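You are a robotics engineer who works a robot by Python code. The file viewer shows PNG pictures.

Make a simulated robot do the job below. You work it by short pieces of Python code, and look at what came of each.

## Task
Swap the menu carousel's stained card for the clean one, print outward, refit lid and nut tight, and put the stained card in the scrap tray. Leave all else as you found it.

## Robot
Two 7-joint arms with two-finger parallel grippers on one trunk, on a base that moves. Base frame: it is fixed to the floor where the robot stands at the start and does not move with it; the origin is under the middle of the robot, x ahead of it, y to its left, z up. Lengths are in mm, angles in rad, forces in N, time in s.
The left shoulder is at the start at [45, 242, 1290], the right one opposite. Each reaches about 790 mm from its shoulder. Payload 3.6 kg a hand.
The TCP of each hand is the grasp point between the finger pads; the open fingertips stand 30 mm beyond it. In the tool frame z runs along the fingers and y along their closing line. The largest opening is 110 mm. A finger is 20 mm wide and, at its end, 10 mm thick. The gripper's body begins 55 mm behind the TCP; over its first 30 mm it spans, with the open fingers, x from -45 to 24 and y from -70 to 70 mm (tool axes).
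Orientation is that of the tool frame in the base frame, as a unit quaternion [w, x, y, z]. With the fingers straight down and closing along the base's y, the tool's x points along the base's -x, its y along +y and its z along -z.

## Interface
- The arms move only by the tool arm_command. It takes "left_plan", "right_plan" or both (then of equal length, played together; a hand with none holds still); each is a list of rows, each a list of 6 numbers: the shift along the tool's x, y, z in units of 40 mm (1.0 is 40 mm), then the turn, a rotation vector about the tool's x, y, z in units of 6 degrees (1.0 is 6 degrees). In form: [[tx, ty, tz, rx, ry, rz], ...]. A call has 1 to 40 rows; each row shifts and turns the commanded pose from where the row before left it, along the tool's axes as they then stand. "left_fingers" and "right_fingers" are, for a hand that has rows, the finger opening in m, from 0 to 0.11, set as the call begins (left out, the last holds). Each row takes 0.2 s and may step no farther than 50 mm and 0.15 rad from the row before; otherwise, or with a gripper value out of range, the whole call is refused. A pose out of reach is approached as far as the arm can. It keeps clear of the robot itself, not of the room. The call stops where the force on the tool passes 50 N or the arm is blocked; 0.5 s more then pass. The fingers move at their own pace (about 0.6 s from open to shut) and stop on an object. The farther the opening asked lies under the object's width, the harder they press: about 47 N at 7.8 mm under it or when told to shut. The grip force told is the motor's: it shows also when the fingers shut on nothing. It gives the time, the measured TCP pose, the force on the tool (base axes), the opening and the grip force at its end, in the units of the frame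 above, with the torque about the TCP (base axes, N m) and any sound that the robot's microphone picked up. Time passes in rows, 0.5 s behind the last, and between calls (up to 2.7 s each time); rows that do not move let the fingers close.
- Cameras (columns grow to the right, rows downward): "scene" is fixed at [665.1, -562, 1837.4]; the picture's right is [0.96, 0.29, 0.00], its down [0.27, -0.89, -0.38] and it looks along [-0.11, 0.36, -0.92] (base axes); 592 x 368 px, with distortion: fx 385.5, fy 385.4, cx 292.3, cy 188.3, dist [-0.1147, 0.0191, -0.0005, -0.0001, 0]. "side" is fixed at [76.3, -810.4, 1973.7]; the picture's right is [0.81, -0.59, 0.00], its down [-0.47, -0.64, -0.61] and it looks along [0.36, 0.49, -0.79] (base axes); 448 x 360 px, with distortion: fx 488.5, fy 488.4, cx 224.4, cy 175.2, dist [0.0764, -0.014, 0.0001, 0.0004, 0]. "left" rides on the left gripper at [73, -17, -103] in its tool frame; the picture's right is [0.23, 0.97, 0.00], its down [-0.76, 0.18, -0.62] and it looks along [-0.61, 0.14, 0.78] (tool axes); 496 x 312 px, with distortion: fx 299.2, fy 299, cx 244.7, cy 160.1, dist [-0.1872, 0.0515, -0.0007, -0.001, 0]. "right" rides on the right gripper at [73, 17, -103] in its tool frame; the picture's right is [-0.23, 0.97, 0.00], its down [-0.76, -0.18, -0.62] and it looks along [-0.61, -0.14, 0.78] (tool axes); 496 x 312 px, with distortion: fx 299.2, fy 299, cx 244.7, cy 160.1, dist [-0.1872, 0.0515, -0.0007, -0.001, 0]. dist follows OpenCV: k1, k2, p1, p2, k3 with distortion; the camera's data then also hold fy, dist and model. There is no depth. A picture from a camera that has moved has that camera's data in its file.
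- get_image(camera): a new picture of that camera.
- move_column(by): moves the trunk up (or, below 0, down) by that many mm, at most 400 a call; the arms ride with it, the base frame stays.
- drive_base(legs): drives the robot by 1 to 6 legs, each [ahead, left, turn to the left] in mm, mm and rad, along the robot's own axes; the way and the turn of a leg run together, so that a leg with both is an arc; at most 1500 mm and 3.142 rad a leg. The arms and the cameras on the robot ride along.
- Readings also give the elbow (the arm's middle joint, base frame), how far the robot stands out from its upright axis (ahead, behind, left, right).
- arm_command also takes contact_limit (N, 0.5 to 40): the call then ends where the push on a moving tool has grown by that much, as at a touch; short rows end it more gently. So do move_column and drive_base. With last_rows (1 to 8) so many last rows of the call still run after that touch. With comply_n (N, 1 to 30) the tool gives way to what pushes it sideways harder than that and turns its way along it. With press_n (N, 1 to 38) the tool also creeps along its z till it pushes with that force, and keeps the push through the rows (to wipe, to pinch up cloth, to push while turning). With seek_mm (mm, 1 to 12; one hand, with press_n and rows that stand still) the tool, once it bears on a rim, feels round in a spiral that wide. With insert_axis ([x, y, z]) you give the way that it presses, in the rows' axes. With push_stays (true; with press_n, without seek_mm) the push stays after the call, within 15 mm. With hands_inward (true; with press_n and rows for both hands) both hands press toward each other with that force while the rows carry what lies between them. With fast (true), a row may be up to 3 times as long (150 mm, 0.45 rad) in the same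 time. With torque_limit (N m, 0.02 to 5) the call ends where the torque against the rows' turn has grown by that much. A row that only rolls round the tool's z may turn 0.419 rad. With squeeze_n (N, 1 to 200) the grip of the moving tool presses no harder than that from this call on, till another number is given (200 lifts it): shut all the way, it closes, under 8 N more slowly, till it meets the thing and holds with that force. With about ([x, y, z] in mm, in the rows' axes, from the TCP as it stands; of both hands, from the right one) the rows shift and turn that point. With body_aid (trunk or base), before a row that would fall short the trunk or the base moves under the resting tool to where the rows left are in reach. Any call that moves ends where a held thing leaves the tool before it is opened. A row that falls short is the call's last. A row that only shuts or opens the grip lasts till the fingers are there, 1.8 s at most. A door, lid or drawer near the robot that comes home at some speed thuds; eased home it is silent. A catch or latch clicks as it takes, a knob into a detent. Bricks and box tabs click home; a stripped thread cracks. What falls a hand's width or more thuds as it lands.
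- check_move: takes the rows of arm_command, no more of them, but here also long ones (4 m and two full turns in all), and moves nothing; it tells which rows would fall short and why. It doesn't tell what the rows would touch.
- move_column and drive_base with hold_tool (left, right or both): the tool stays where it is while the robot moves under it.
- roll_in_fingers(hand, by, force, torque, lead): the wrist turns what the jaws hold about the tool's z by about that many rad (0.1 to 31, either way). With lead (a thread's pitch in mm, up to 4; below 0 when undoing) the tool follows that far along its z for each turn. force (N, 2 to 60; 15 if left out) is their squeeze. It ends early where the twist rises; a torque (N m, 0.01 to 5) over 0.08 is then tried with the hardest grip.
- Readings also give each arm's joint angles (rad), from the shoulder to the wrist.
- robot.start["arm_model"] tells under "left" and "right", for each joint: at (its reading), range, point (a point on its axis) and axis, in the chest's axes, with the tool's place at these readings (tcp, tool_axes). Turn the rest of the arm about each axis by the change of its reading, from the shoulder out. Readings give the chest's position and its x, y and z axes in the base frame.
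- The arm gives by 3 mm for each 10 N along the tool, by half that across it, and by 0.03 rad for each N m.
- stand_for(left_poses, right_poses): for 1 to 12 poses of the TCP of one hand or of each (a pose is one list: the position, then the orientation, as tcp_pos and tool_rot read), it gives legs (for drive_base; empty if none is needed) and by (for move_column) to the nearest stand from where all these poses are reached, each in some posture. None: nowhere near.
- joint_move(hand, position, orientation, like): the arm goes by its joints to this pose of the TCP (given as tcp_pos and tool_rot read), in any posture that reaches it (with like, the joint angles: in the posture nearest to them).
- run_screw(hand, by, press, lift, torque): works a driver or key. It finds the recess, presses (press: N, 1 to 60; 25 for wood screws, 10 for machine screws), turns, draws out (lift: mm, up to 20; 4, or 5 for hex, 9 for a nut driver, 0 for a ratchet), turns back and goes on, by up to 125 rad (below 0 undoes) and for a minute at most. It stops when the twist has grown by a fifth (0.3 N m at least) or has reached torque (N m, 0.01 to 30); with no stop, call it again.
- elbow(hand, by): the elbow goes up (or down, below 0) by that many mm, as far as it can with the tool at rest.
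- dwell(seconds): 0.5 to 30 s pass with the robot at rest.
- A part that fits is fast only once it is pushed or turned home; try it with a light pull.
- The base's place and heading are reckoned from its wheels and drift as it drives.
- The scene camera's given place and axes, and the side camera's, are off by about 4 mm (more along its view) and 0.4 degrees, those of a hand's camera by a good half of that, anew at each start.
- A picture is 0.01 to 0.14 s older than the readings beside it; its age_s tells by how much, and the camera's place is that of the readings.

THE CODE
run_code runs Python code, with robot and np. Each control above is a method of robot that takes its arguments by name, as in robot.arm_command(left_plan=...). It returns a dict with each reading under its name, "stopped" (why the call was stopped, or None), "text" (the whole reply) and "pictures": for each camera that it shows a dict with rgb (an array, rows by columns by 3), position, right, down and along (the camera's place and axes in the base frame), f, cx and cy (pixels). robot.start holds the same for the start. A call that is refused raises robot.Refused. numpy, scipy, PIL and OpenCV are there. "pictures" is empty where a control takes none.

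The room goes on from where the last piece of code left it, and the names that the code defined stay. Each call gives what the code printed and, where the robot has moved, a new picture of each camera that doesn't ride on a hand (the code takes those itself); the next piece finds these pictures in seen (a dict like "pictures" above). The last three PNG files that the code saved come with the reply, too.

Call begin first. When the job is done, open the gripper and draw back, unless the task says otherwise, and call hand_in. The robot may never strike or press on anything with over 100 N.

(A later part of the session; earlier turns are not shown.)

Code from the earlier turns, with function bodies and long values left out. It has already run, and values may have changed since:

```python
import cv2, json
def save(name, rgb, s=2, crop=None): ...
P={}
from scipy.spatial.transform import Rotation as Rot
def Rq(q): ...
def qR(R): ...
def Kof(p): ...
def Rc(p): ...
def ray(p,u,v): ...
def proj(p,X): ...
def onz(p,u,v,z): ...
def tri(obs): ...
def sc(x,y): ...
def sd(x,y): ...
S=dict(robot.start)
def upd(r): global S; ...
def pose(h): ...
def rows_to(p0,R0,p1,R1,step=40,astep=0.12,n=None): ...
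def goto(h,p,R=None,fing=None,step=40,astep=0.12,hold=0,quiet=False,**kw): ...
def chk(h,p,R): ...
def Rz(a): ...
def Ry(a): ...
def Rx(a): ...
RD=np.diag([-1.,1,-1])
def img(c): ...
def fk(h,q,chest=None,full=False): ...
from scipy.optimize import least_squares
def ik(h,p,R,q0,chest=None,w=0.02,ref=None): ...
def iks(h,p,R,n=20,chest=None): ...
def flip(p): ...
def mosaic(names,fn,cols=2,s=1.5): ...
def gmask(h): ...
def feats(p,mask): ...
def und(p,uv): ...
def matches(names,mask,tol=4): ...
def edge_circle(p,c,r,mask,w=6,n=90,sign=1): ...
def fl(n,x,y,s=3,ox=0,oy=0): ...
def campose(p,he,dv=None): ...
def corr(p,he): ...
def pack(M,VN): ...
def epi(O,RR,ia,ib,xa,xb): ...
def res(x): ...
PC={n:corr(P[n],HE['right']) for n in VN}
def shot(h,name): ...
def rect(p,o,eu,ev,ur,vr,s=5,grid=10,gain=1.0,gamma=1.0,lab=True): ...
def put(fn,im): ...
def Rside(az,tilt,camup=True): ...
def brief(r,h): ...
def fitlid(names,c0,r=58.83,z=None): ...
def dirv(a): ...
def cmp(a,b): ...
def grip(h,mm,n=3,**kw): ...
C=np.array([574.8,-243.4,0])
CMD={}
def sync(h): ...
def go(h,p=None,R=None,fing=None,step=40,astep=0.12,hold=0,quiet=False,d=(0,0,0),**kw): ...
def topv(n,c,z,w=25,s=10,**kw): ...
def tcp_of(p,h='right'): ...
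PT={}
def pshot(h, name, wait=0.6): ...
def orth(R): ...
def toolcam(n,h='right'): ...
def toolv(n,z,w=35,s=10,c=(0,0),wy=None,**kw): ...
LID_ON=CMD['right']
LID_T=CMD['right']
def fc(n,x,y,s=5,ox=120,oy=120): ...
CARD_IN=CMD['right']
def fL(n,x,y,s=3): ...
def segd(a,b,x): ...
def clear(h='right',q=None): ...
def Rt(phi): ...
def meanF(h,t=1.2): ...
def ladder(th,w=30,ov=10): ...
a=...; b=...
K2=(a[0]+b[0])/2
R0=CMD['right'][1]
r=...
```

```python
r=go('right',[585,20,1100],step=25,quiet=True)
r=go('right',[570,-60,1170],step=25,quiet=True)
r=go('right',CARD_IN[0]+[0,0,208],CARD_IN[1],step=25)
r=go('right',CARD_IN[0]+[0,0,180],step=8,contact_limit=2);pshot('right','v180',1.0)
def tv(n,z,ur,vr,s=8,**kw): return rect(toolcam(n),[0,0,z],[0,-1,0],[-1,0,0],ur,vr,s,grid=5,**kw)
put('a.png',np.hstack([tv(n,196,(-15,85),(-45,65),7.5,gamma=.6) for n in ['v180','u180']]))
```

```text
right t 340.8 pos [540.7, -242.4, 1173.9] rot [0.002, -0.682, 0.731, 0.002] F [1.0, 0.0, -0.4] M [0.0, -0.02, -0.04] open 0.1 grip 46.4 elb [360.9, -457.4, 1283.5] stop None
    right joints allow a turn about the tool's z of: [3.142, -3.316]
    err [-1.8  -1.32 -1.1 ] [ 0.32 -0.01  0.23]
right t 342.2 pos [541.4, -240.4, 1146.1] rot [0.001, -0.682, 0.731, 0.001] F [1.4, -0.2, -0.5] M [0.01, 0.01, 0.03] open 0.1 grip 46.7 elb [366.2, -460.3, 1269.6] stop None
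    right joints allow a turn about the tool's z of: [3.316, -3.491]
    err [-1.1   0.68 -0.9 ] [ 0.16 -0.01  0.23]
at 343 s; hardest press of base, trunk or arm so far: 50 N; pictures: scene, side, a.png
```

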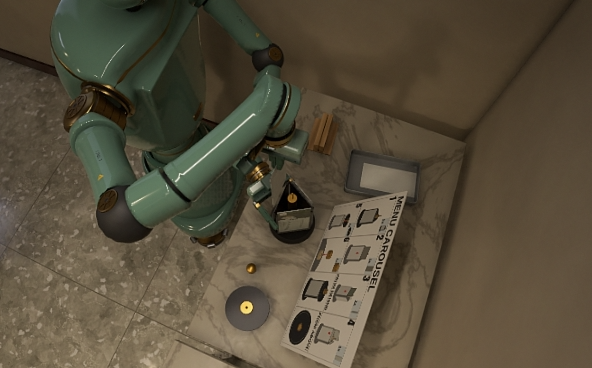

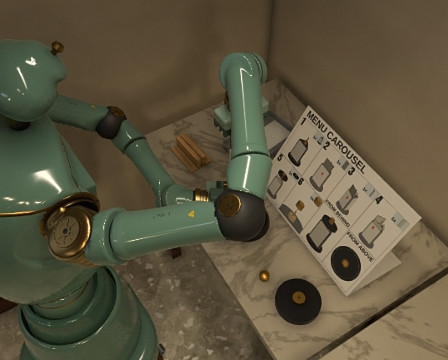

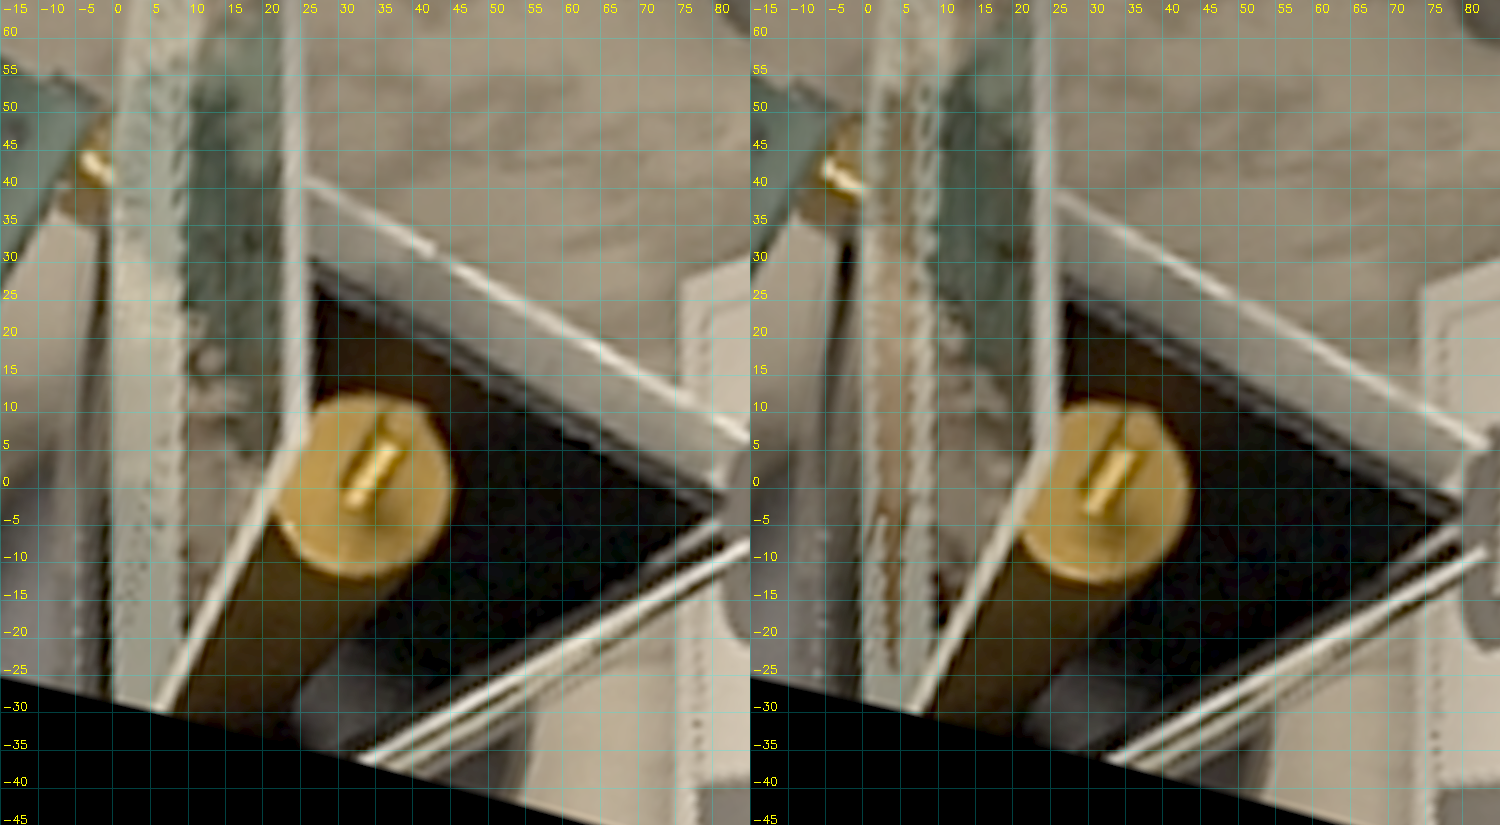

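```python
def align(n,ref,z,ur,vr,s=5,rng_=6):
    g=lambda k,ur,vr: cv2.GaussianBlur(cv2.cvtColor(rect(toolcam(k),[0,0,z],[0,-1,0],[-1,0,0],ur,vr,s,grid=0),cv2.COLOR_RGB2GRAY).astype(np.float32),(0,0),1)
    T=g(ref,ur,vr);I=g(n,(ur[0]-rng_,ur[1]+rng_),(vr[0]-rng_,vr[1]+rng_))
    m=cv2.matchTemplate(I,T,cv2.TM_CCOEFF_NORMED);iy,ix=np.unravel_index(m.argmax(),m.shape)
    sp=lambda a,b,c:(a-c)/(2*(a-2*b+c))
    fx=sp(*m[iy,ix-1:ix+2]) if 0<ix<m.shape[1]-1 else 0;fy=sp(*m[iy-1:iy+2,ix]) if 0<iy<m.shape[0]-1 else 0
    du=(ix+fx)/s-rng_;dv=-((iy+fy)/s-rng_)
    return np.array([-dv,-du]),float(m.max())   # tool-frame shift that brings the view back to ref
print(align('v180','u180',194.5,(29,48),(-16,16)),align('v180','u180',196.5,(50,88),(-22,25)))
R0=CMD['right'][1]
go('right',d=R0@[-0.4,-1.6,20],step=4,contact_limit=2);pshot('right','v160',1.0)
print(align('v160','u160',174.5,(28,48),(-16,16)),align('v160','u160',176.5,(50,88),(-22,25)))
put('a.png',np.hstack([tv(n,186,(-25,50),(-35,55),9,gamma=.6) for n in ['v160','u160']]))
```

```text
(array([-0.95, -1.74]), 0.992677628993988) (array([-0.91, -1.86]), 0.9919431805610657)
right t 344.9 pos [542.8, -241.8, 1128.3] rot [0.001, -0.682, 0.731, 0.001] F [0.6, -0.3, -0.2] M [-0.01, -0.03, 0.01] open 0.1 grip 46.7 elb [368.1, -463.1, 1255.6] stop None
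    right joints allow a turn about the tool's z of: [3.316, -3.665]
    err [-1.33 -1.    1.3 ] [ 0.16 -0.01  0.23]
(array([-0.36,  1.37]), 0.9941455125808716) (array([-0.54,  1.04]), 0.9885756373405457)
at 346 s; hardest press of base, trunk or arm so far: 50 N; pictures: scene, side, a.png
```

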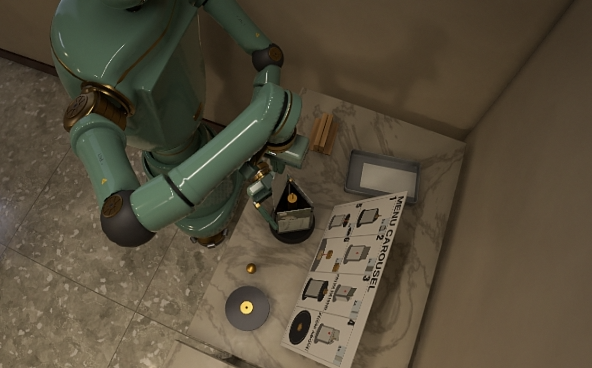

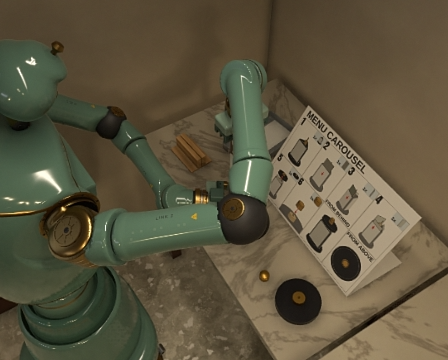

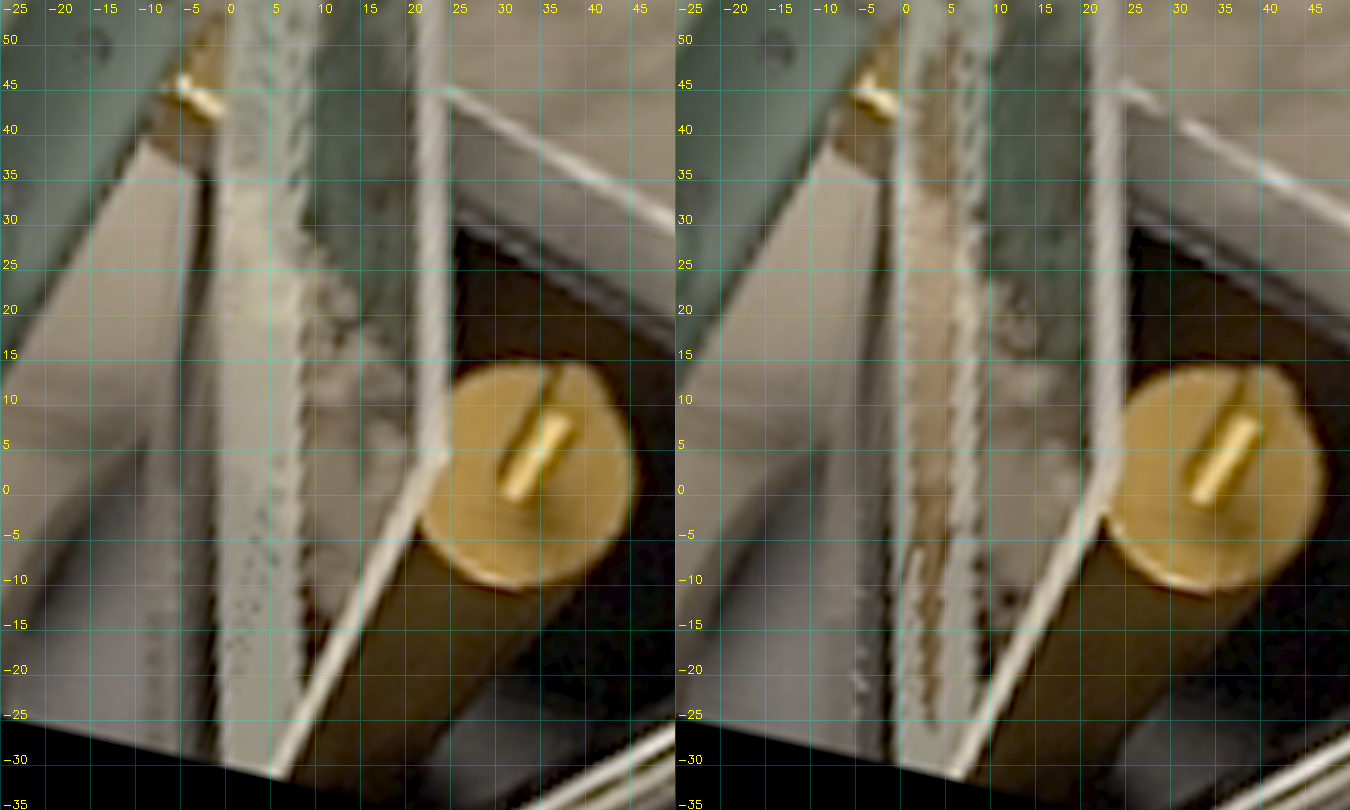

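```python
def al(n,ref):
    dz=float(ref[1:]);a=align(n,ref,14.5+dz,(28,48),(-16,16));b=align(n,ref,16.5+dz,(50,88),(-22,25));print(n,ref,a,b);return (a[0]+b[0])/2
go('right',d=R0@[0,1.4,0],step=4,hold=2,quiet=True);pshot('right','v',1.0);e=al('v','u160')
```

```text
v u160 (array([-0.35,  1.22]), 0.9944720268249512) (array([-0.49,  1.07]), 0.9878557920455933)
at 348 s; hardest press of base, trunk or arm so far: 50 N; pictures: scene, side
```

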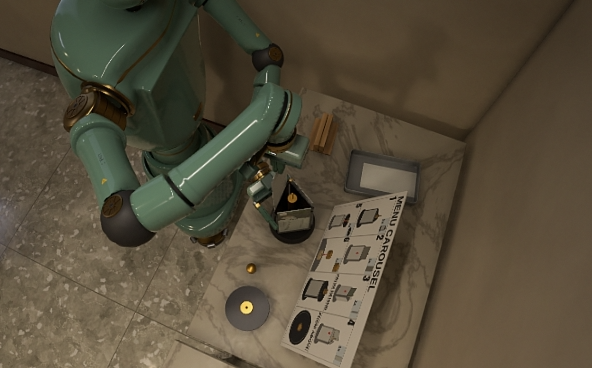

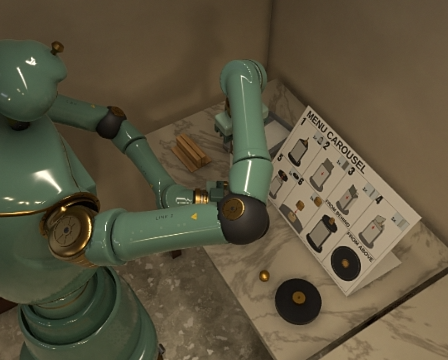

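```python
def align(n,ref,z,zr,ur,vr,s=5,rng_=6):
    g=lambda k,z,ur,vr: cv2.GaussianBlur(cv2.cvtColor(rect(toolcam(k),[0,0,z],[0,-1,0],[-1,0,0],ur,vr,s,grid=0),cv2.COLOR_RGB2GRAY).astype(np.float32),(0,0),1)
    T=g(ref,zr,ur,vr);I=g(n,z,(ur[0]-rng_,ur[1]+rng_),(vr[0]-rng_,vr[1]+rng_))
    m=cv2.matchTemplate(I,T,cv2.TM_CCOEFF_NORMED);iy,ix=np.unravel_index(m.argmax(),m.shape)
    sp=lambda a,b,c:(a-c)/(2*(a-2*b+c))
    fx=sp(*m[iy,ix-1:ix+2]) if 0<ix<m.shape[1]-1 else 0;fy=sp(*m[iy-1:iy+2,ix]) if 0<iy<m.shape[0]-1 else 0
    du=(ix+fx)/s-rng_;dv=-((iy+fy)/s-rng_)
    return np.array([-dv,-du]),round(float(m.max()),3)
def al(n,refs):
    dz=PT[n][0][2]-CARD_IN[0][2];out=[]
    for ref in refs:
        dr=float(ref[1:]);a=align(n,ref,14.5+dz,14.5+dr,(28,48),(-16,16));b=align(n,ref,16.5+dz,16.5+dr,(50,88),(-22,25));print('  ',n,dz,ref,a,b);out.append((a[0]+b[0])/2)
    return np.mean(out,0)
for n in ['u50','u100','u135','u160','u180']: al(n,['u150'])
go('right',d=R0@[0,0,5],step=2,contact_limit=1.5);pshot('right','v155',1.0);e=al('v155',['u150','u135','u100'])
```

```text
u50 50.0 u150 (array([-2.02,  0.22]), 0.652) (array([1.02, 4.35]), 0.881)
   u100 100.0 u150 (array([-1.15,  0.  ]), 0.877) (array([-0.6 ,  0.58]), 0.903)
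   u135 135.0 u150 (array([-0.3 , -0.47]), 0.977) (array([0.  , 0.03]), 0.96)
   u160 160.0 u150 (array([-0.01, -0.18]), 0.989) (array([-0.26, -0.78]), 0.981)
   u180 180.0 u150 (array([-0.08,  1.  ]), 0.962) (array([-0.39,  0.52]), 0.925)
right t 348.5 pos [540.4, -240.9, 1120.5] rot [0.001, -0.682, 0.731, 0.002] F [0.6, 0.3, -0.3] M [0.0, 0.0, -0.02] open 0.1 grip 46.3 elb [367.6, -465.2, 1254.4] stop None
    right joints allow a turn about the tool's z of: [3.316, -3.665]
    err [-2.33 -0.21 -1.5 ] [0.25 0.07 0.23]
   v155 155.0 u150 (array([-1.14, -0.36]), 0.991) (array([-1.26, -0.65]), 0.99)
   v155 155.0 u135 (array([-0.73,  0.11]), 0.965) (array([-1.19, -0.44]), 0.952)
   v155 155.0 u100 (array([-0.03, -0.43]), 0.866) (array([-0.57, -0.97]), 0.902)
at 350 s; hardest press of base, trunk or arm so far: 50 N; pictures: scene, side
```

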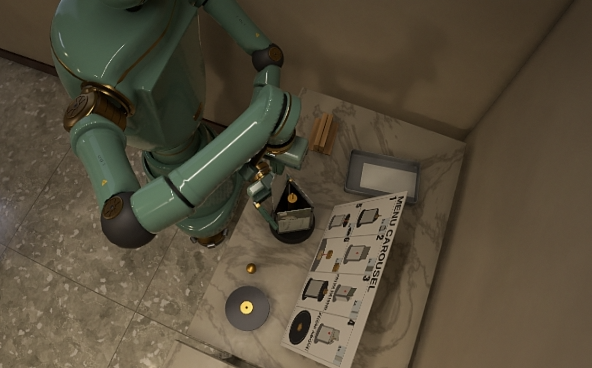

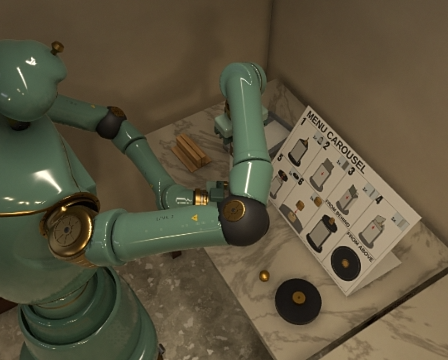

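```python
r=go('right',d=R0@[-0.5,0,6],step=1.5,contact_limit=1.5)
pshot('right','v149',0.8);e=al('v149',['u150','u135']);print(S['right_mean force'])
if not r['stopped']:
    r=go('right',d=R0@[0,-0.2,14],step=1.5,contact_limit=1.5)
    pshot('right','v135',0.8);e=al('v135',['u150','u135']);print(S['right_mean force'])
    put('a.png',np.hstack([tv(n,172,(-25,50),(-35,55),9,gamma=.6) for n in ['v135','u135']]))
```

```text
right t 350.7 pos [542.5, -241.2, 1116.0] rot [0.001, -0.682, 0.731, 0.001] F [0.7, -0.3, -1.1] M [-0.02, 0.02, 0.02] open 0.1 grip 46.4 elb [368.8, -466.0, 1252.4] stop None
    right joints allow a turn about the tool's z of: [3.316, -3.665]
    err [-0.27 -1.    0.  ] [ 0.16 -0.01  0.23]
   v149 149.0 u150 (array([0.66, 0.24]), 0.993) (array([ 0.49, -0.05]), 0.992)
   v149 149.0 u135 (array([1.08, 0.71]), 0.977) (array([0.59, 0.12]), 0.956)
[-0.01, 0.13, -0.15]
right t 353.9 pos [542.4, -240.3, 1101.3] rot [0.0, -0.682, 0.731, 0.0] F [0.2, 0.8, -1.1] M [-0.09, 0.02, 0.0] open 0.1 grip 46.1 elb [368.8, -465.6, 1244.7] stop None
    right joints allow a turn about the tool's z of: [3.316, -3.665]
    err [-0.57 -0.09 -0.7 ] [0.   0.   0.23]
   v135 135.0 u150 (array([0.08, 0.14]), 0.981) (array([0.17, 0.54]), 0.972)
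   v135 135.0 u135 (array([0.39, 0.61]), 0.991) (array([0.  , 0.23]), 0.993)
[-0.3, -0.79, -0.06]
at 355 s; hardest press of base, trunk or arm so far: 50 N; pictures: scene, side, a.png
```

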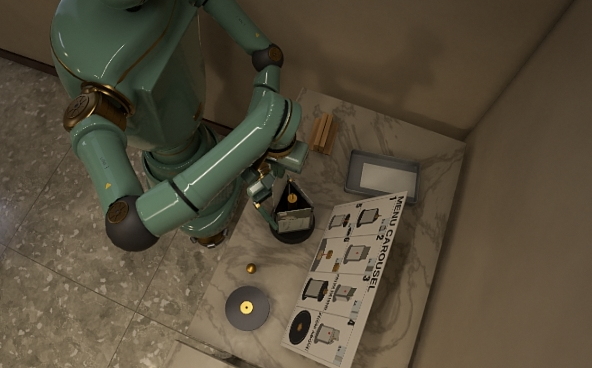

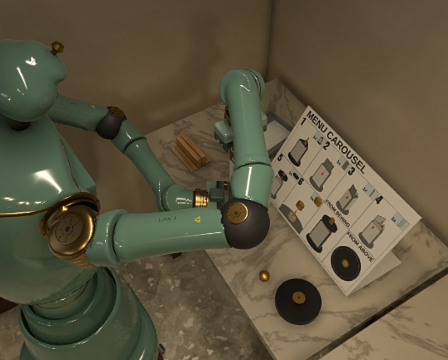

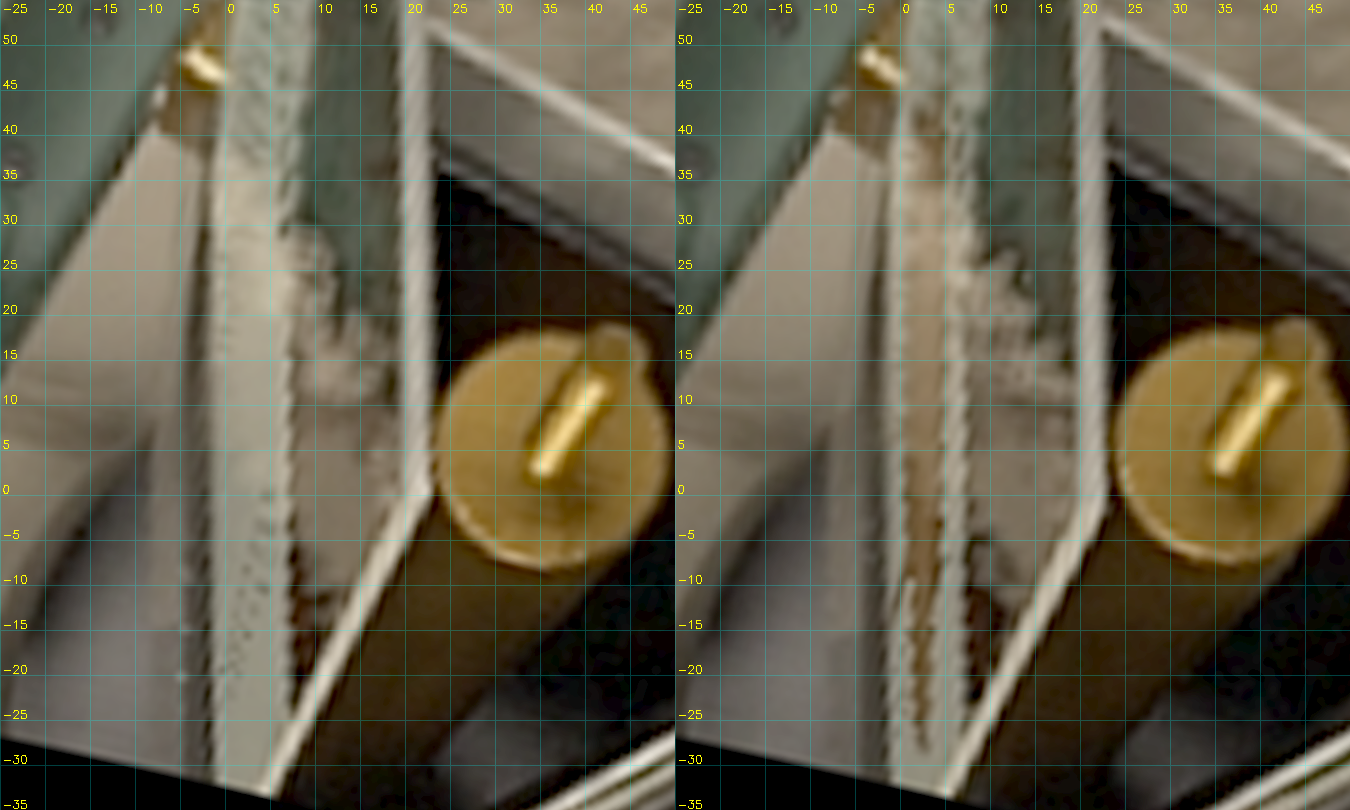

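```python
for dz,ref in [(100,'u100'),(50,'u50'),(10,'u10')]:
    cur=CMD['right'][0][2]-CARD_IN[0][2]
    r=go('right',d=R0@[0.5 if dz==100 else 0,0.2 if dz==100 else 0,cur-dz],step=4,contact_limit=3)
    pshot('right','v%d'%dz,0.8);print(S['right_mean force'],S['right_moment']);shot('left','lv%d'%dz)
    if r['stopped']: break
mosaic([n for n in ['lv100','lv50','lv10','v10'] if n in P],'a.png')
```

```text
right t 356.8 pos [541.4, -241.2, 1066.3] rot [0.0, -0.682, 0.731, 0.001] F [0.6, -1.4, 0.3] M [0.0, 0.0, -0.01] open 0.1 grip 46.6 elb [372.4, -473.0, 1222.8] stop None
    right joints allow a turn about the tool's z of: [3.316, -3.84]
    err [-1.33 -0.51 -0.7 ] [0.08 0.08 0.23]
[-0.02, -0.57, -0.24] [0.02, 0.01, -0.02]
right t 360.6 pos [541.1, -241.9, 1017.6] rot [0.0, -0.682, 0.731, 0.002] F [-0.6, 0.1, -0.1] M [0.04, 0.01, -0.01] open 0.1 grip 46.2 elb [375.0, -477.9, 1194.8] stop None
    right joints allow a turn about the tool's z of: [3.316, -3.84]
    err [-1.63 -1.21  0.6 ] [0.17 0.16 0.23]
[0.14, 0.06, -0.46] [0.02, 0.01, -0.04]
right t 363.7 pos [542.1, -239.6, 977.3] rot [0.0, -0.682, 0.731, 0.001] F [0.2, 0.2, -0.3] M [0.0, 0.01, 0.02] open 0.1 grip 46.1 elb [374.3, -479.7, 1170.4] stop None
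    right joints allow a turn about the tool's z of: [3.316, -3.665]
    err [-0.63  1.09  0.3 ] [0.08 0.08 0.23]
[-0.54, -0.04, -0.08] [0.05, 0.0, -0.06]
at 365 s; hardest press of base, trunk or arm so far: 50 N; pictures: scene, side, a.png
```

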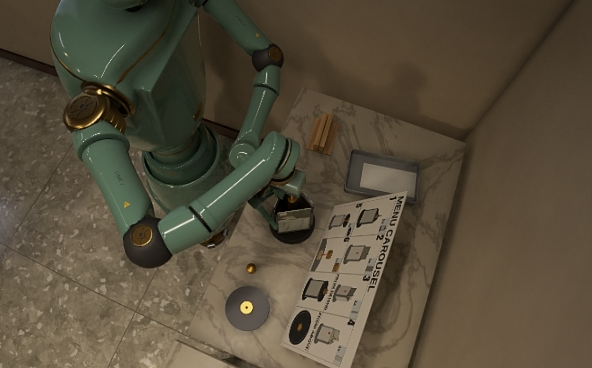

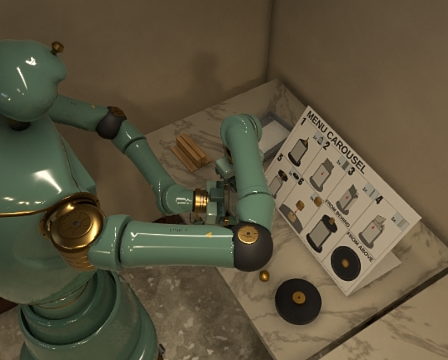

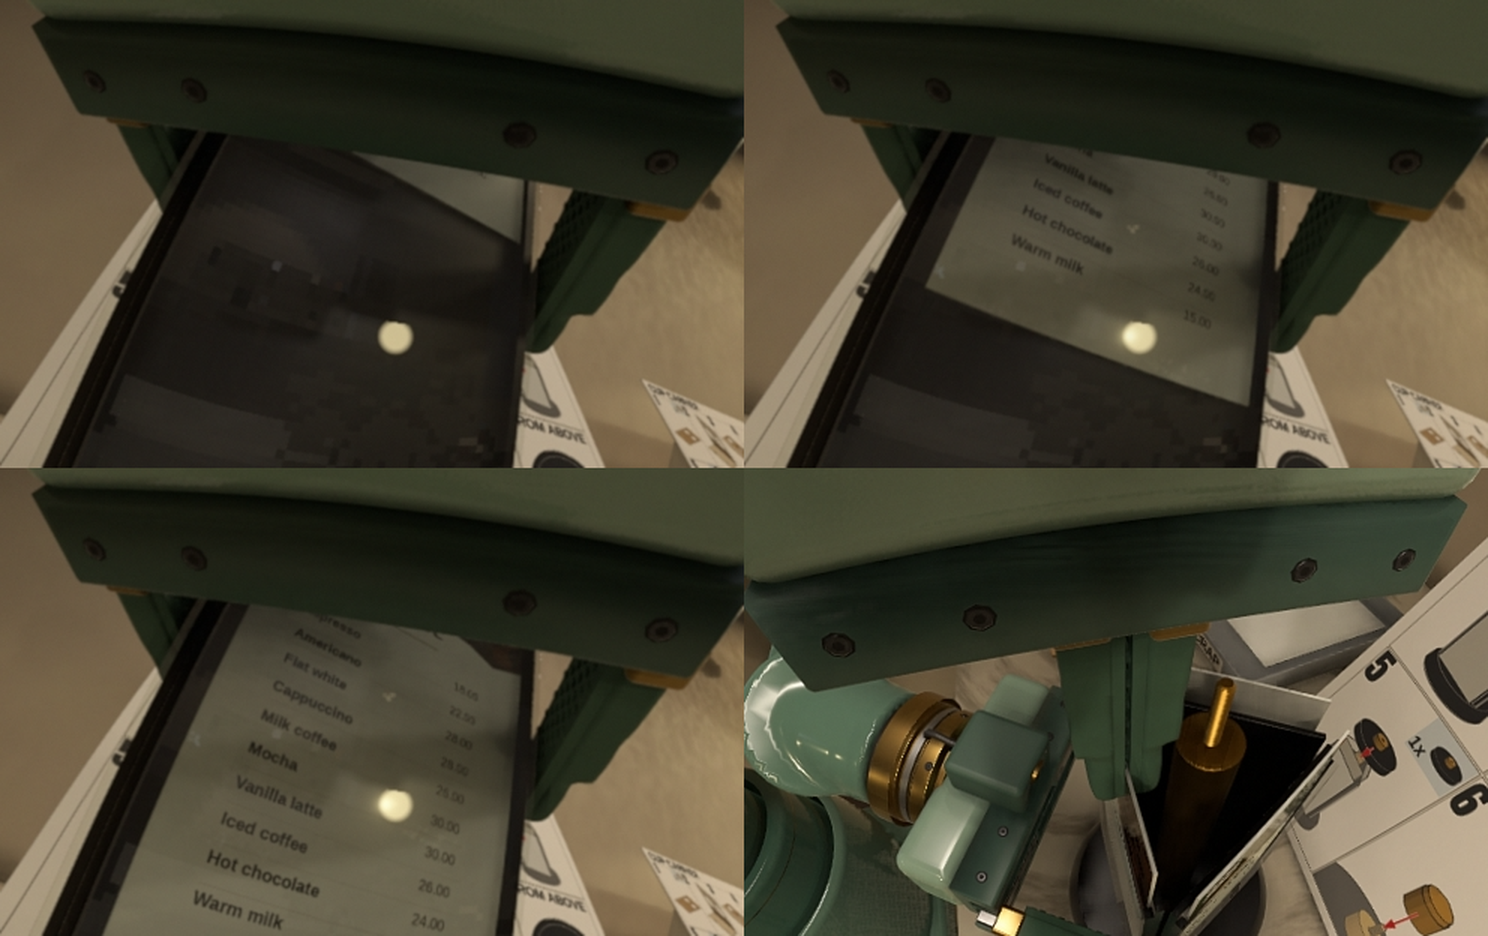

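```python
r=go('right',d=[0,0,-12.5],step=1.2,contact_limit=2.5);meanF('right')
print(CMD['right'][0],CARD_IN[0])
pshot('right','v0',0)
grip('right',8,n=4);pshot('right','v0o');shot('left','lv0')
put('a.png',np.hstack([toolv(n,16.5,w=60,wy=30,s=9,gamma=.7) for n in ['v0o','k1']]))
r=go('right',d=[0,0,30],step=5,contact_limit=3)
go('right',[555,-243,1050],Rz(45)@RD,quiet=True)
go('right',[555,-243,1050],RD,fing=80);pshot('right','h2')
put('b.png',np.hstack([topv(n,C,950.5,w=60,s=6,gamma=.6) for n in ['h2','h0']]))
mosaic(['lv0','l9'],'c.png')
```

```text
right t 367.0 pos [542.9, -240.8, 967.6] rot [0.0, -0.681, 0.732, 0.001] F [-1.1, -0.5, 0.4] M [-0.04, 0.0, -0.09] open 0.1 grip 46.4 elb [377.5, -478.4, 1165.4] stop stopped in row 10 (right hand): the force on the tool changed by as much as was asked; the commanded pose now lies on the row's line, as far along as the tool got
    right joints allow a turn about the tool's z of: [3.316, -3.665] | stopped in row 10 (right hand): the force on the tool changed by as much as was asked; the commanded pose now lies on the row's line, as far along as the tool got
    err [ 0.17 -0.11  3.1 ] [0.08 0.08 0.07]
right meanF [-1.1, -0.27, 0.48] M [-0.01, 0.05, -0.06] pos [542.9, -240.8, 967.5]
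[ 542.9 -240.8  967.6] [ 542.5  -241.08  967.  ]
right t 369.4 pos [542.9, -240.7, 967.4] rot [0.002, -0.683, 0.73, 0.001] F [-0.2, 1.4, 0.3] M [0.0, 0.0, 0.01] open 8.2 grip 0.0 elb [374.4, -478.9, 1165.0] stop None
    right joints allow a turn about the tool's z of: [3.316, -3.665]
right t 371.6 pos [540.7, -240.6, 996.5] rot [0.002, -0.683, 0.73, 0.001] F [-0.5, -0.1, 0.7] M [0.0, 0.01, 0.01] open 8.2 grip 0.2 elb [375.1, -477.1, 1178.7] stop None
    right joints allow a turn about the tool's z of: [3.316, -3.665]
    err [-2.2  0.2 -1.1] [ 0.16 -0.17  0.32]
right t 375.0 pos [554.2, -244.2, 1049.5] rot [0.003, -0.004, 1.0, 0.0] F [0.3, 0.4, 0.1] M [-0.02, 0.03, 0.0] open 80.0 grip 0.0 elb [366.0, -467.8, 1256.0] stop None
    right joints allow a turn about the tool's z of: [1.92, -5.236]
    err [-0.8 -1.2 -0.5] [ 0.   -0.34  0.46]
at 376 s; hardest press of base, trunk or arm so far: 50 N; pictures: scene, side, a.png, b.png, c.png
```

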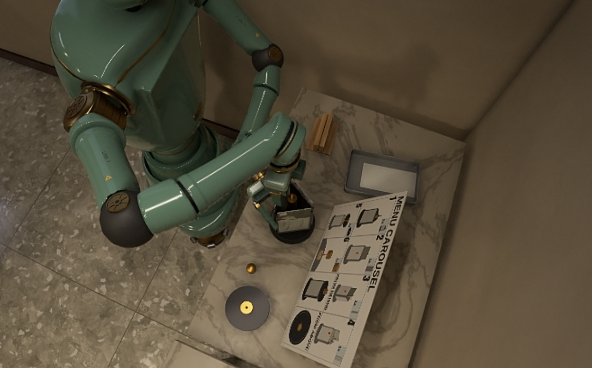

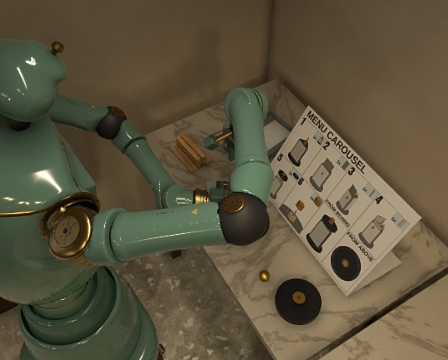

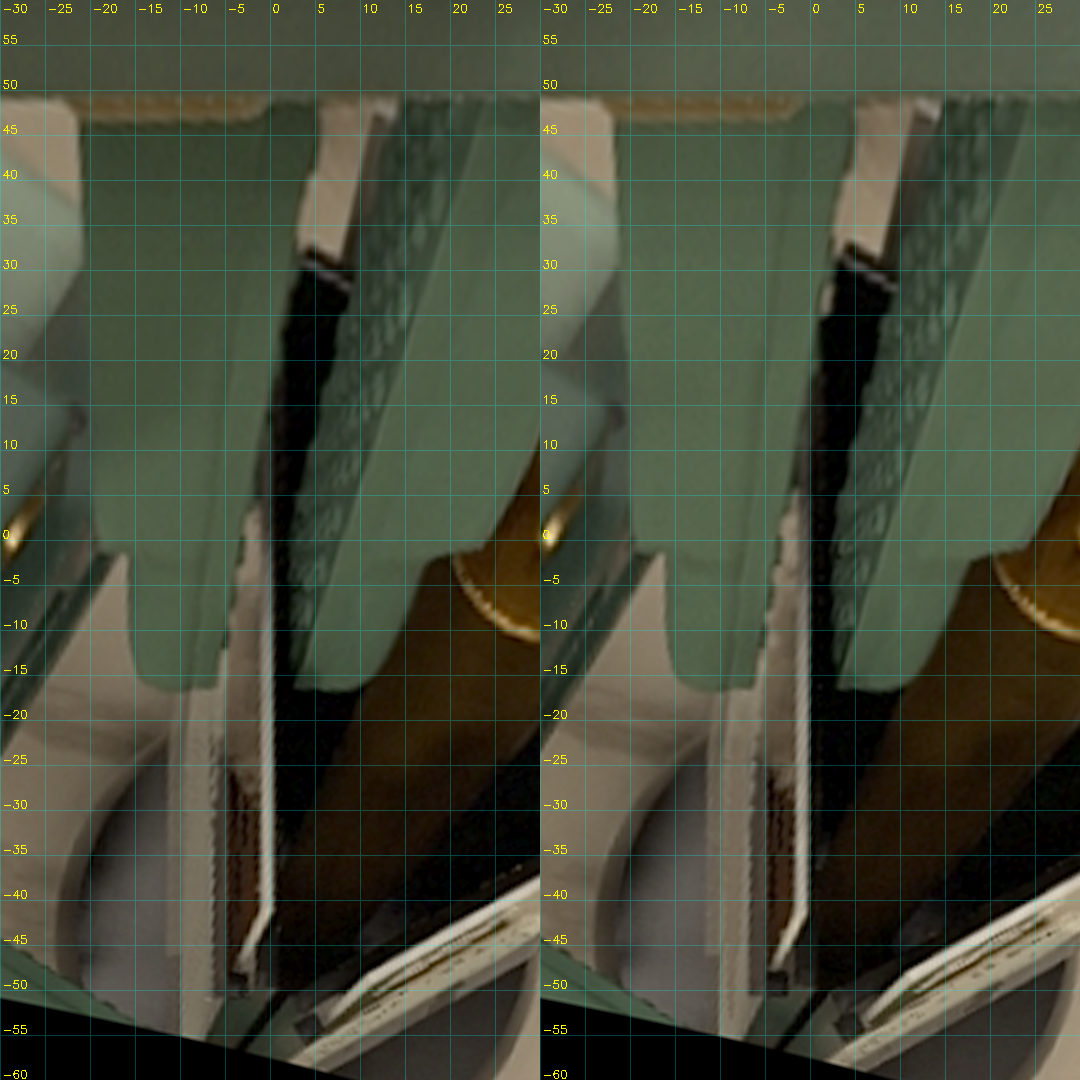

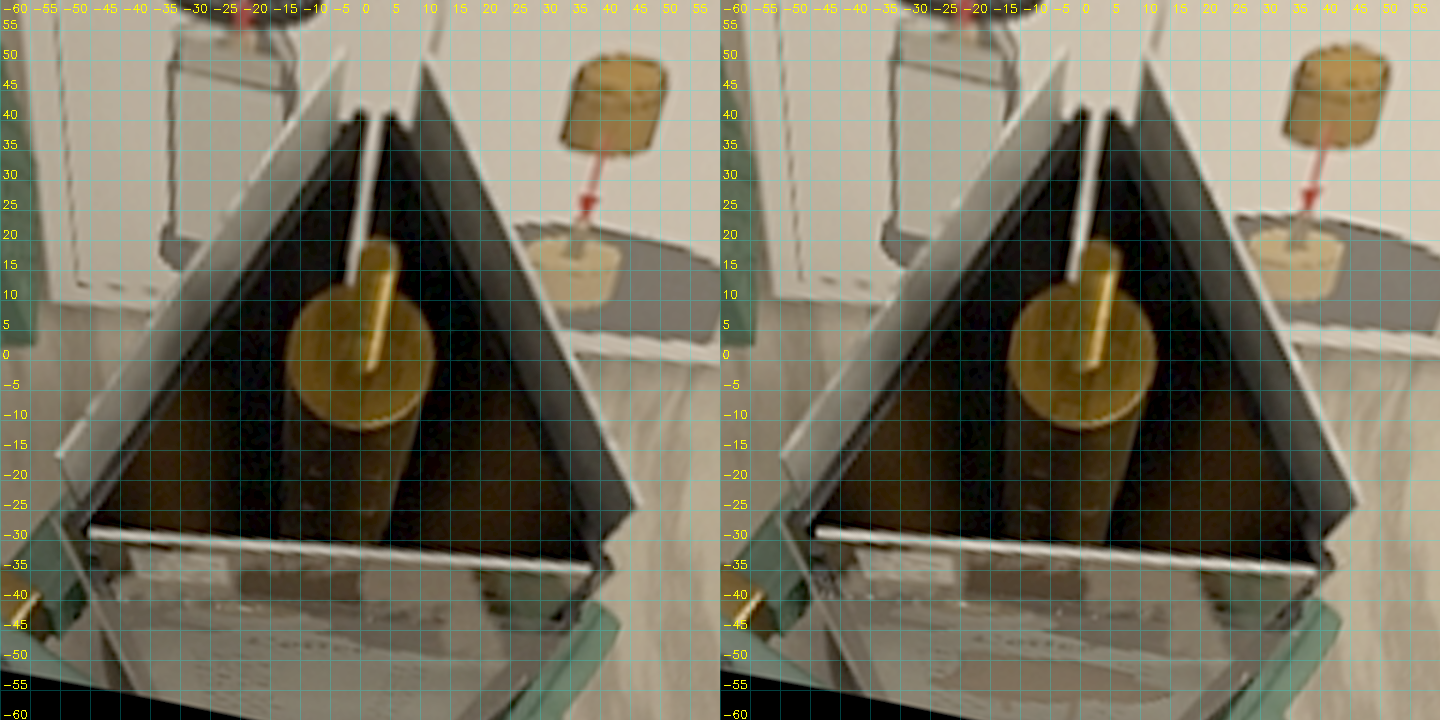

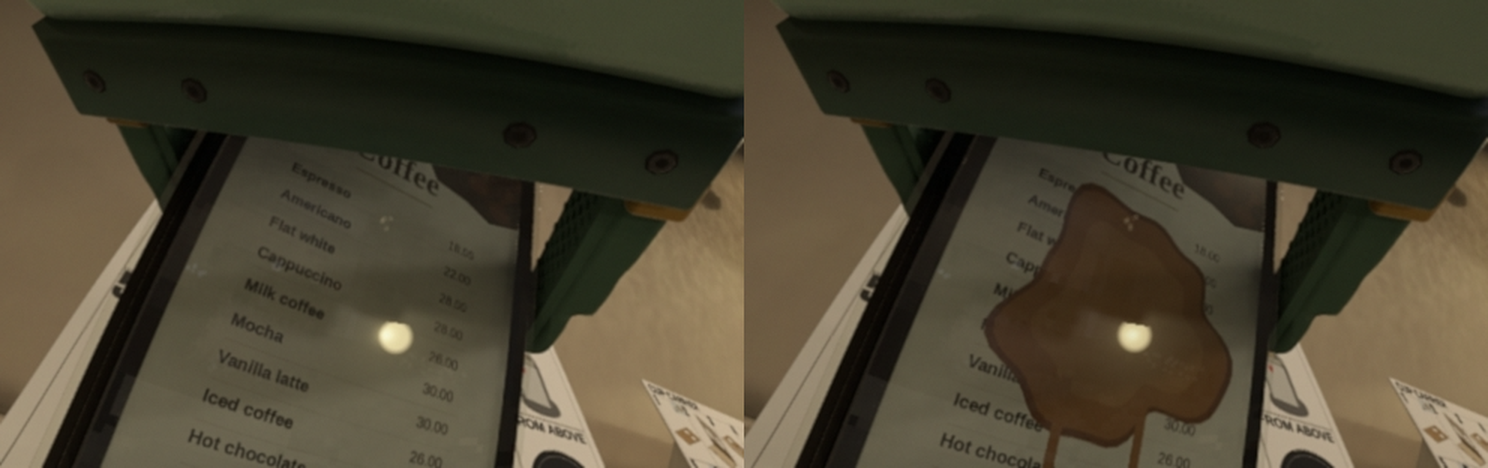

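```python
go('right',[530,-480,1050],LID_T[1],fing=50,quiet=True)
go('right',LID_T[0]+[0,0,40],quiet=True,step=30)
go('right',LID_T[0]+[0,0,14],step=8,contact_limit=3);pshot('right','g5',1.0)
def boss(n,z,r0=16,c0=(0,0)):
    # centre of a bright disc in the tool frame, from its far outline
    p=toolcam(n);c=np.array([c0[0],c0[1],z],float);rad=r0
    for w in [7,3]:
        e=edge_circle(p,c,rad,np.ones((312,496),np.uint8),w=w,sign=-1,n=180)
        X=np.array([onz(p,*u,z) for u in e]);X=X[X[:,0]<c[0]+6]
        s=least_squares(lambda x:np.linalg.norm(X[:,:2]-x[:2],axis=1)-x[2],[c[0],c[1],rad],loss='cauchy',f_scale=.2);c[:2]=s.x[:2];rad=s.x[2]
    return c[:2],round(rad,2),len(X)
print(boss('g5',32),boss('g3',18),boss('f4',18))
put('a.png',np.hstack([toolv('g5',32,gamma=.7),toolv('g2',18,gamma=.7)]))
```

```text
right t 381.1 pos [530.7, -516.6, 822.9] rot [-0.001, -0.502, 0.865, -0.001] F [-0.3, -0.2, 0.6] M [-0.02, 0.03, 0.0] open 50.1 grip 0.1 elb [265.1, -560.4, 1127.4] stop None
    right joints allow a turn about the tool's z of: [3.491, -2.618]
    err [ 0.8 -1.6  0.6] [-0.14 -0.21  0.41]
(array([-0.9,  1.1]), np.float64(15.97), 113) (array([-1.46, -0.04]), np.float64(16.05), 108) (array([-0.35,  0.31]), np.float64(15.99), 39)
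at 382 s; hardest press of base, trunk or arm so far: 50 N; pictures: scene, side, a.png
```

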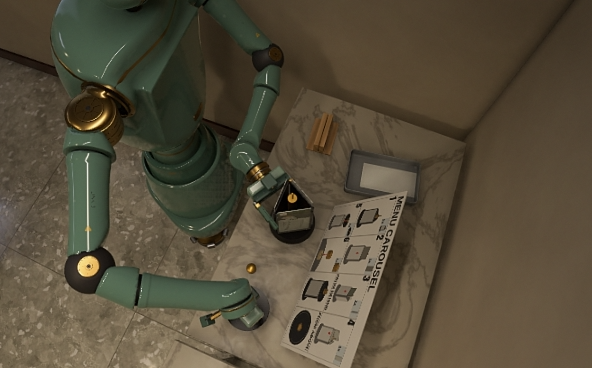

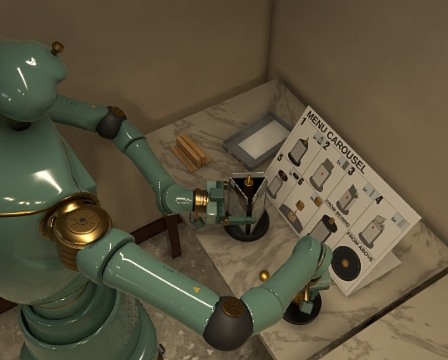

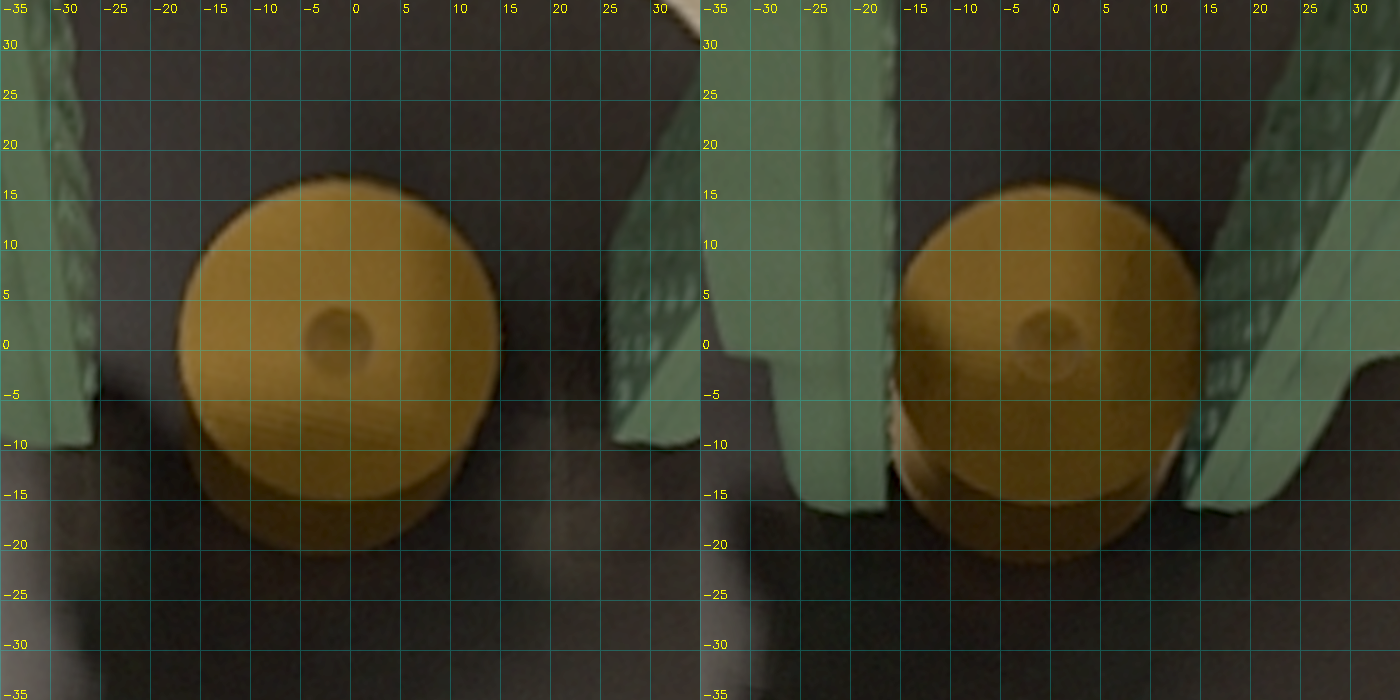

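```python
R0=CMD['right'][1]
go('right',d=R0@[-0.5,0.9,13.5],step=3,contact_limit=3);pshot('right','g6');print(boss('g6',18))
grip('right',10,n=8,squeeze_n=30);pshot('right','g7',0)
go('right',d=[0,0,30],step=6,hold=2);pshot('right','g8');meanF('right')
for n in ['g8','f8','f5']: print(n,align(n,'f8',18,18,(-12,12),(-22,20),s=8,rng_=3))
put('a.png',np.hstack([toolv('g8',18,gamma=.7),toolv('f8',18,gamma=.7)]))
```

```text
right t 383.4 pos [529.7, -515.1, 807.9] rot [-0.001, -0.501, 0.866, -0.002] F [0.1, 0.8, 0.1] M [0.01, 0.01, -0.03] open 50.1 grip 0.1 elb [268.1, -554.6, 1122.2] stop None
    right joints allow a turn about the tool's z of: [3.491, -2.618]
    err [ 0.39 -0.98 -0.9 ] [-0.24 -0.27  0.26]
(array([-0.6 , -0.25]), np.float64(16.0), 106)
right t 386.4 pos [530.4, -515.4, 808.6] rot [-0.001, -0.5, 0.866, -0.001] F [0.8, 0.4, -0.1] M [0.0, -0.05, 0.0] open 31.4 grip 27.3 elb [273.0, -555.5, 1119.6] stop None
    right joints allow a turn about the tool's z of: [3.491, -2.618]
right t 388.1 pos [529.0, -515.5, 839.4] rot [-0.002, -0.5, 0.866, -0.002] F [0.6, 0.0, -1.8] M [-0.01, 0.0, 0.05] open 31.4 grip 27.6 elb [263.6, -559.2, 1129.9] stop None
    right joints allow a turn about the tool's z of: [3.316, -2.618]
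    err [-0.31 -1.38  0.6 ] [-0.3  -0.17  0.16]
right meanF [-0.08, 0.24, -1.49] M [-0.01, -0.05, -0.02] pos [528.9, -515.4, 839.3]
g8 (array([-0.6 , -0.08]), 0.882)
f8 (array([0., 0.]), 1.0)
f5 (array([ 0.63, -3.  ]), 0.412)
at 390 s; hardest press of base, trunk or arm so far: 50 N; pictures: scene, side, a.png
```

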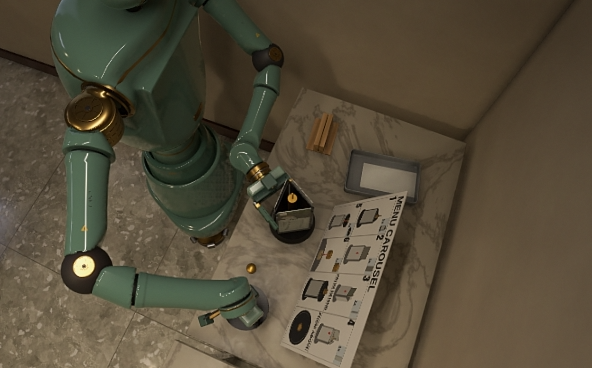

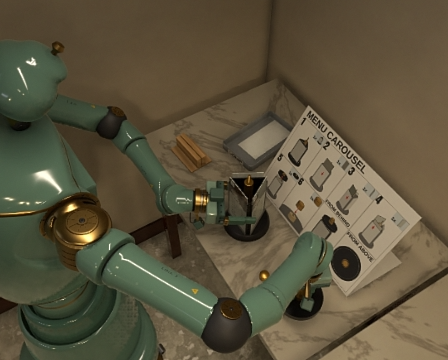

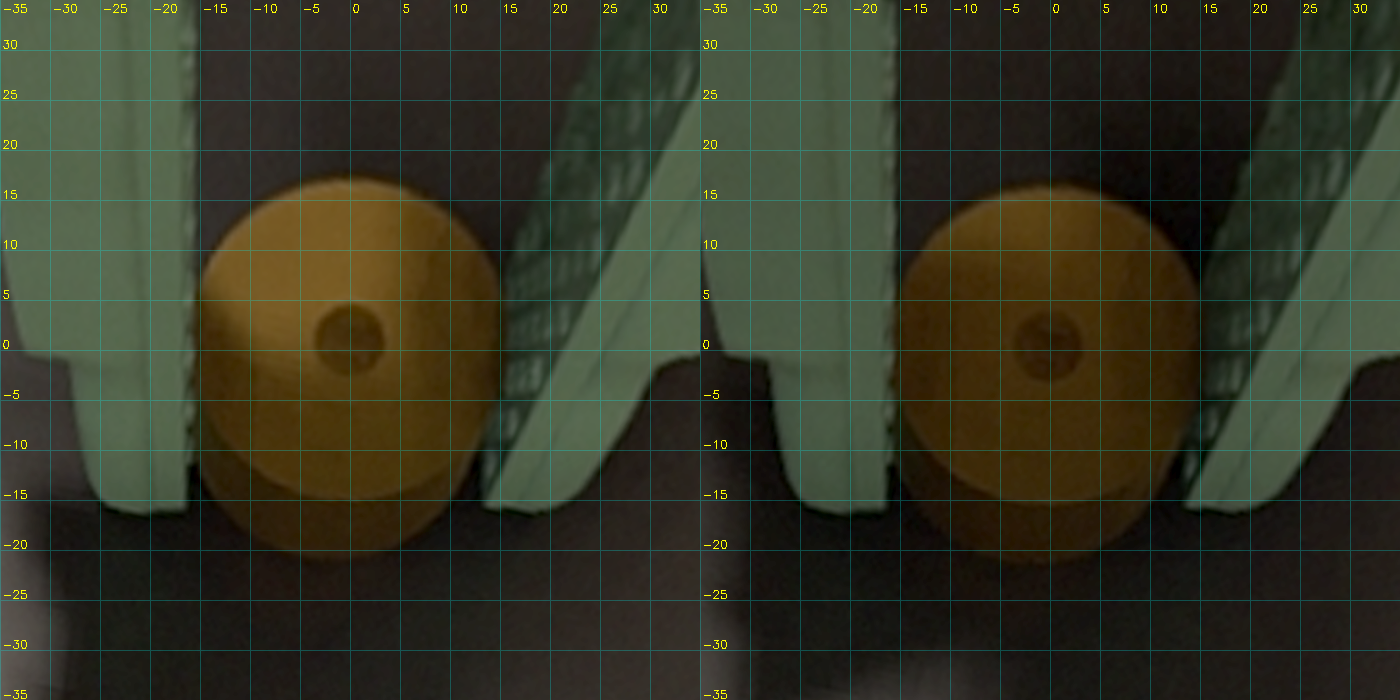

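```python
go('right',[530,-480,1060],quiet=True,step=30)
go('right',LID_ON[0]+[0,0,70],LID_ON[1],quiet=True,step=30)
go('right',LID_ON[0]+[0,0,40],step=6,contact_limit=2);pshot('right','w40',1.0)
def lidmask():
    m=np.ones((312,496),np.uint8)*255
    poly=np.array([[0,0],[1488,0],[1488,80],[1370,265],[1080,310],[1010,480],[1090,600],[1110,760],[1020,936],[470,936],[395,760],[410,560],[480,490],[450,410],[125,470],[0,270]])/3
    cv2.fillPoly(m,[np.c_[495-poly[:,0],311-poly[:,1]].round().astype(np.int32)],0);return m
def gray(n): return cv2.cvtColor(P[n]['rgb'],cv2.COLOR_RGB2GRAY)
def refpts(ref,other,mask):
    Fa=feats(P[ref],mask);Fb=feats(P[other],mask);out=[]
    for m,n in cv2.BFMatcher().knnMatch(Fa[1],Fb[1],k=2):
        if m.distance<0.75*n.distance:
            X,e=tri([(PC[ref],*Fa[0][m.queryIdx]),(PC[other],*Fb[0][m.trainIdx])])
            if e[0]<1.5 and 700<X[2]<1050:
                o,d=ray(PC[ref],*Fa[0][m.queryIdx]);X=o+d*((X-o)@d);out.append(np.r_[Fa[0][m.queryIdx],PT[ref][1].T@(X-PT[ref][0])])
    return np.array(out)
def relpose(n,ref,RP,pt):
    p0=RP[:,:2].astype(np.float32).reshape(-1,1,2)
    p1,st,er=cv2.calcOpticalFlowPyrLK(gray(ref),gray(n),p0,None,winSize=(11,11),maxLevel=2,criteria=(3,50,0.001))
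    k=st[:,0]==1;X=RP[k,2:];uv=p1[k,0];tc=toolcam(ref)
    f=lambda x:(proj(tc,(X-x[:3])@Rot.from_rotvec(x[3:]).as_matrix())-uv).ravel()
    s=least_squares(lambda x:np.r_[f(x),x[3:]/0.005*0.15],np.zeros(6),loss='cauchy',f_scale=0.2,x_scale=[1,1,1,.005,.005,.005])
    d=s.x[:3]+Rot.from_rotvec(s.x[3:]).as_matrix()@pt-pt
    print(n,ref,'n',k.sum(),'tool point is off by',d,'rot',np.degrees(s.x[3:]),'res',np.median(abs(f(s.x))).round(2));return d
RP7=np.vstack([refpts('f7','f8',lidmask()),refpts('f7','f5',lidmask())]);print(len(RP7),np.percentile(RP7[:,4],[5,25,50,75,95]))
d=relpose('w40','f7',RP7,np.array([0,0,38.]))
mosaic(['w40','f7'],'a.png')
```

```text
right t 395.6 pos [571.8, -245.8, 1031.1] rot [0.001, -0.501, 0.866, -0.002] F [0.8, -0.7, -1.9] M [0.01, 0.05, 0.01] open 31.4 grip 27.8 elb [383.8, -465.1, 1217.0] stop None
    right joints allow a turn about the tool's z of: [2.967, -4.189]
    err [-1.5  -1.41  0.1 ] [-0.14 -0.21  0.1 ]
420 [ 46.33 126.29 149.04 192.34 279.64]
w40 f7 n 419 tool point is off by [ 2.04  0.3  -1.02] rot [ 0.49  0.03 -0.21] res 0.1
at 397 s; hardest press of base, trunk or arm so far: 50 N; pictures: scene, side, a.png
```

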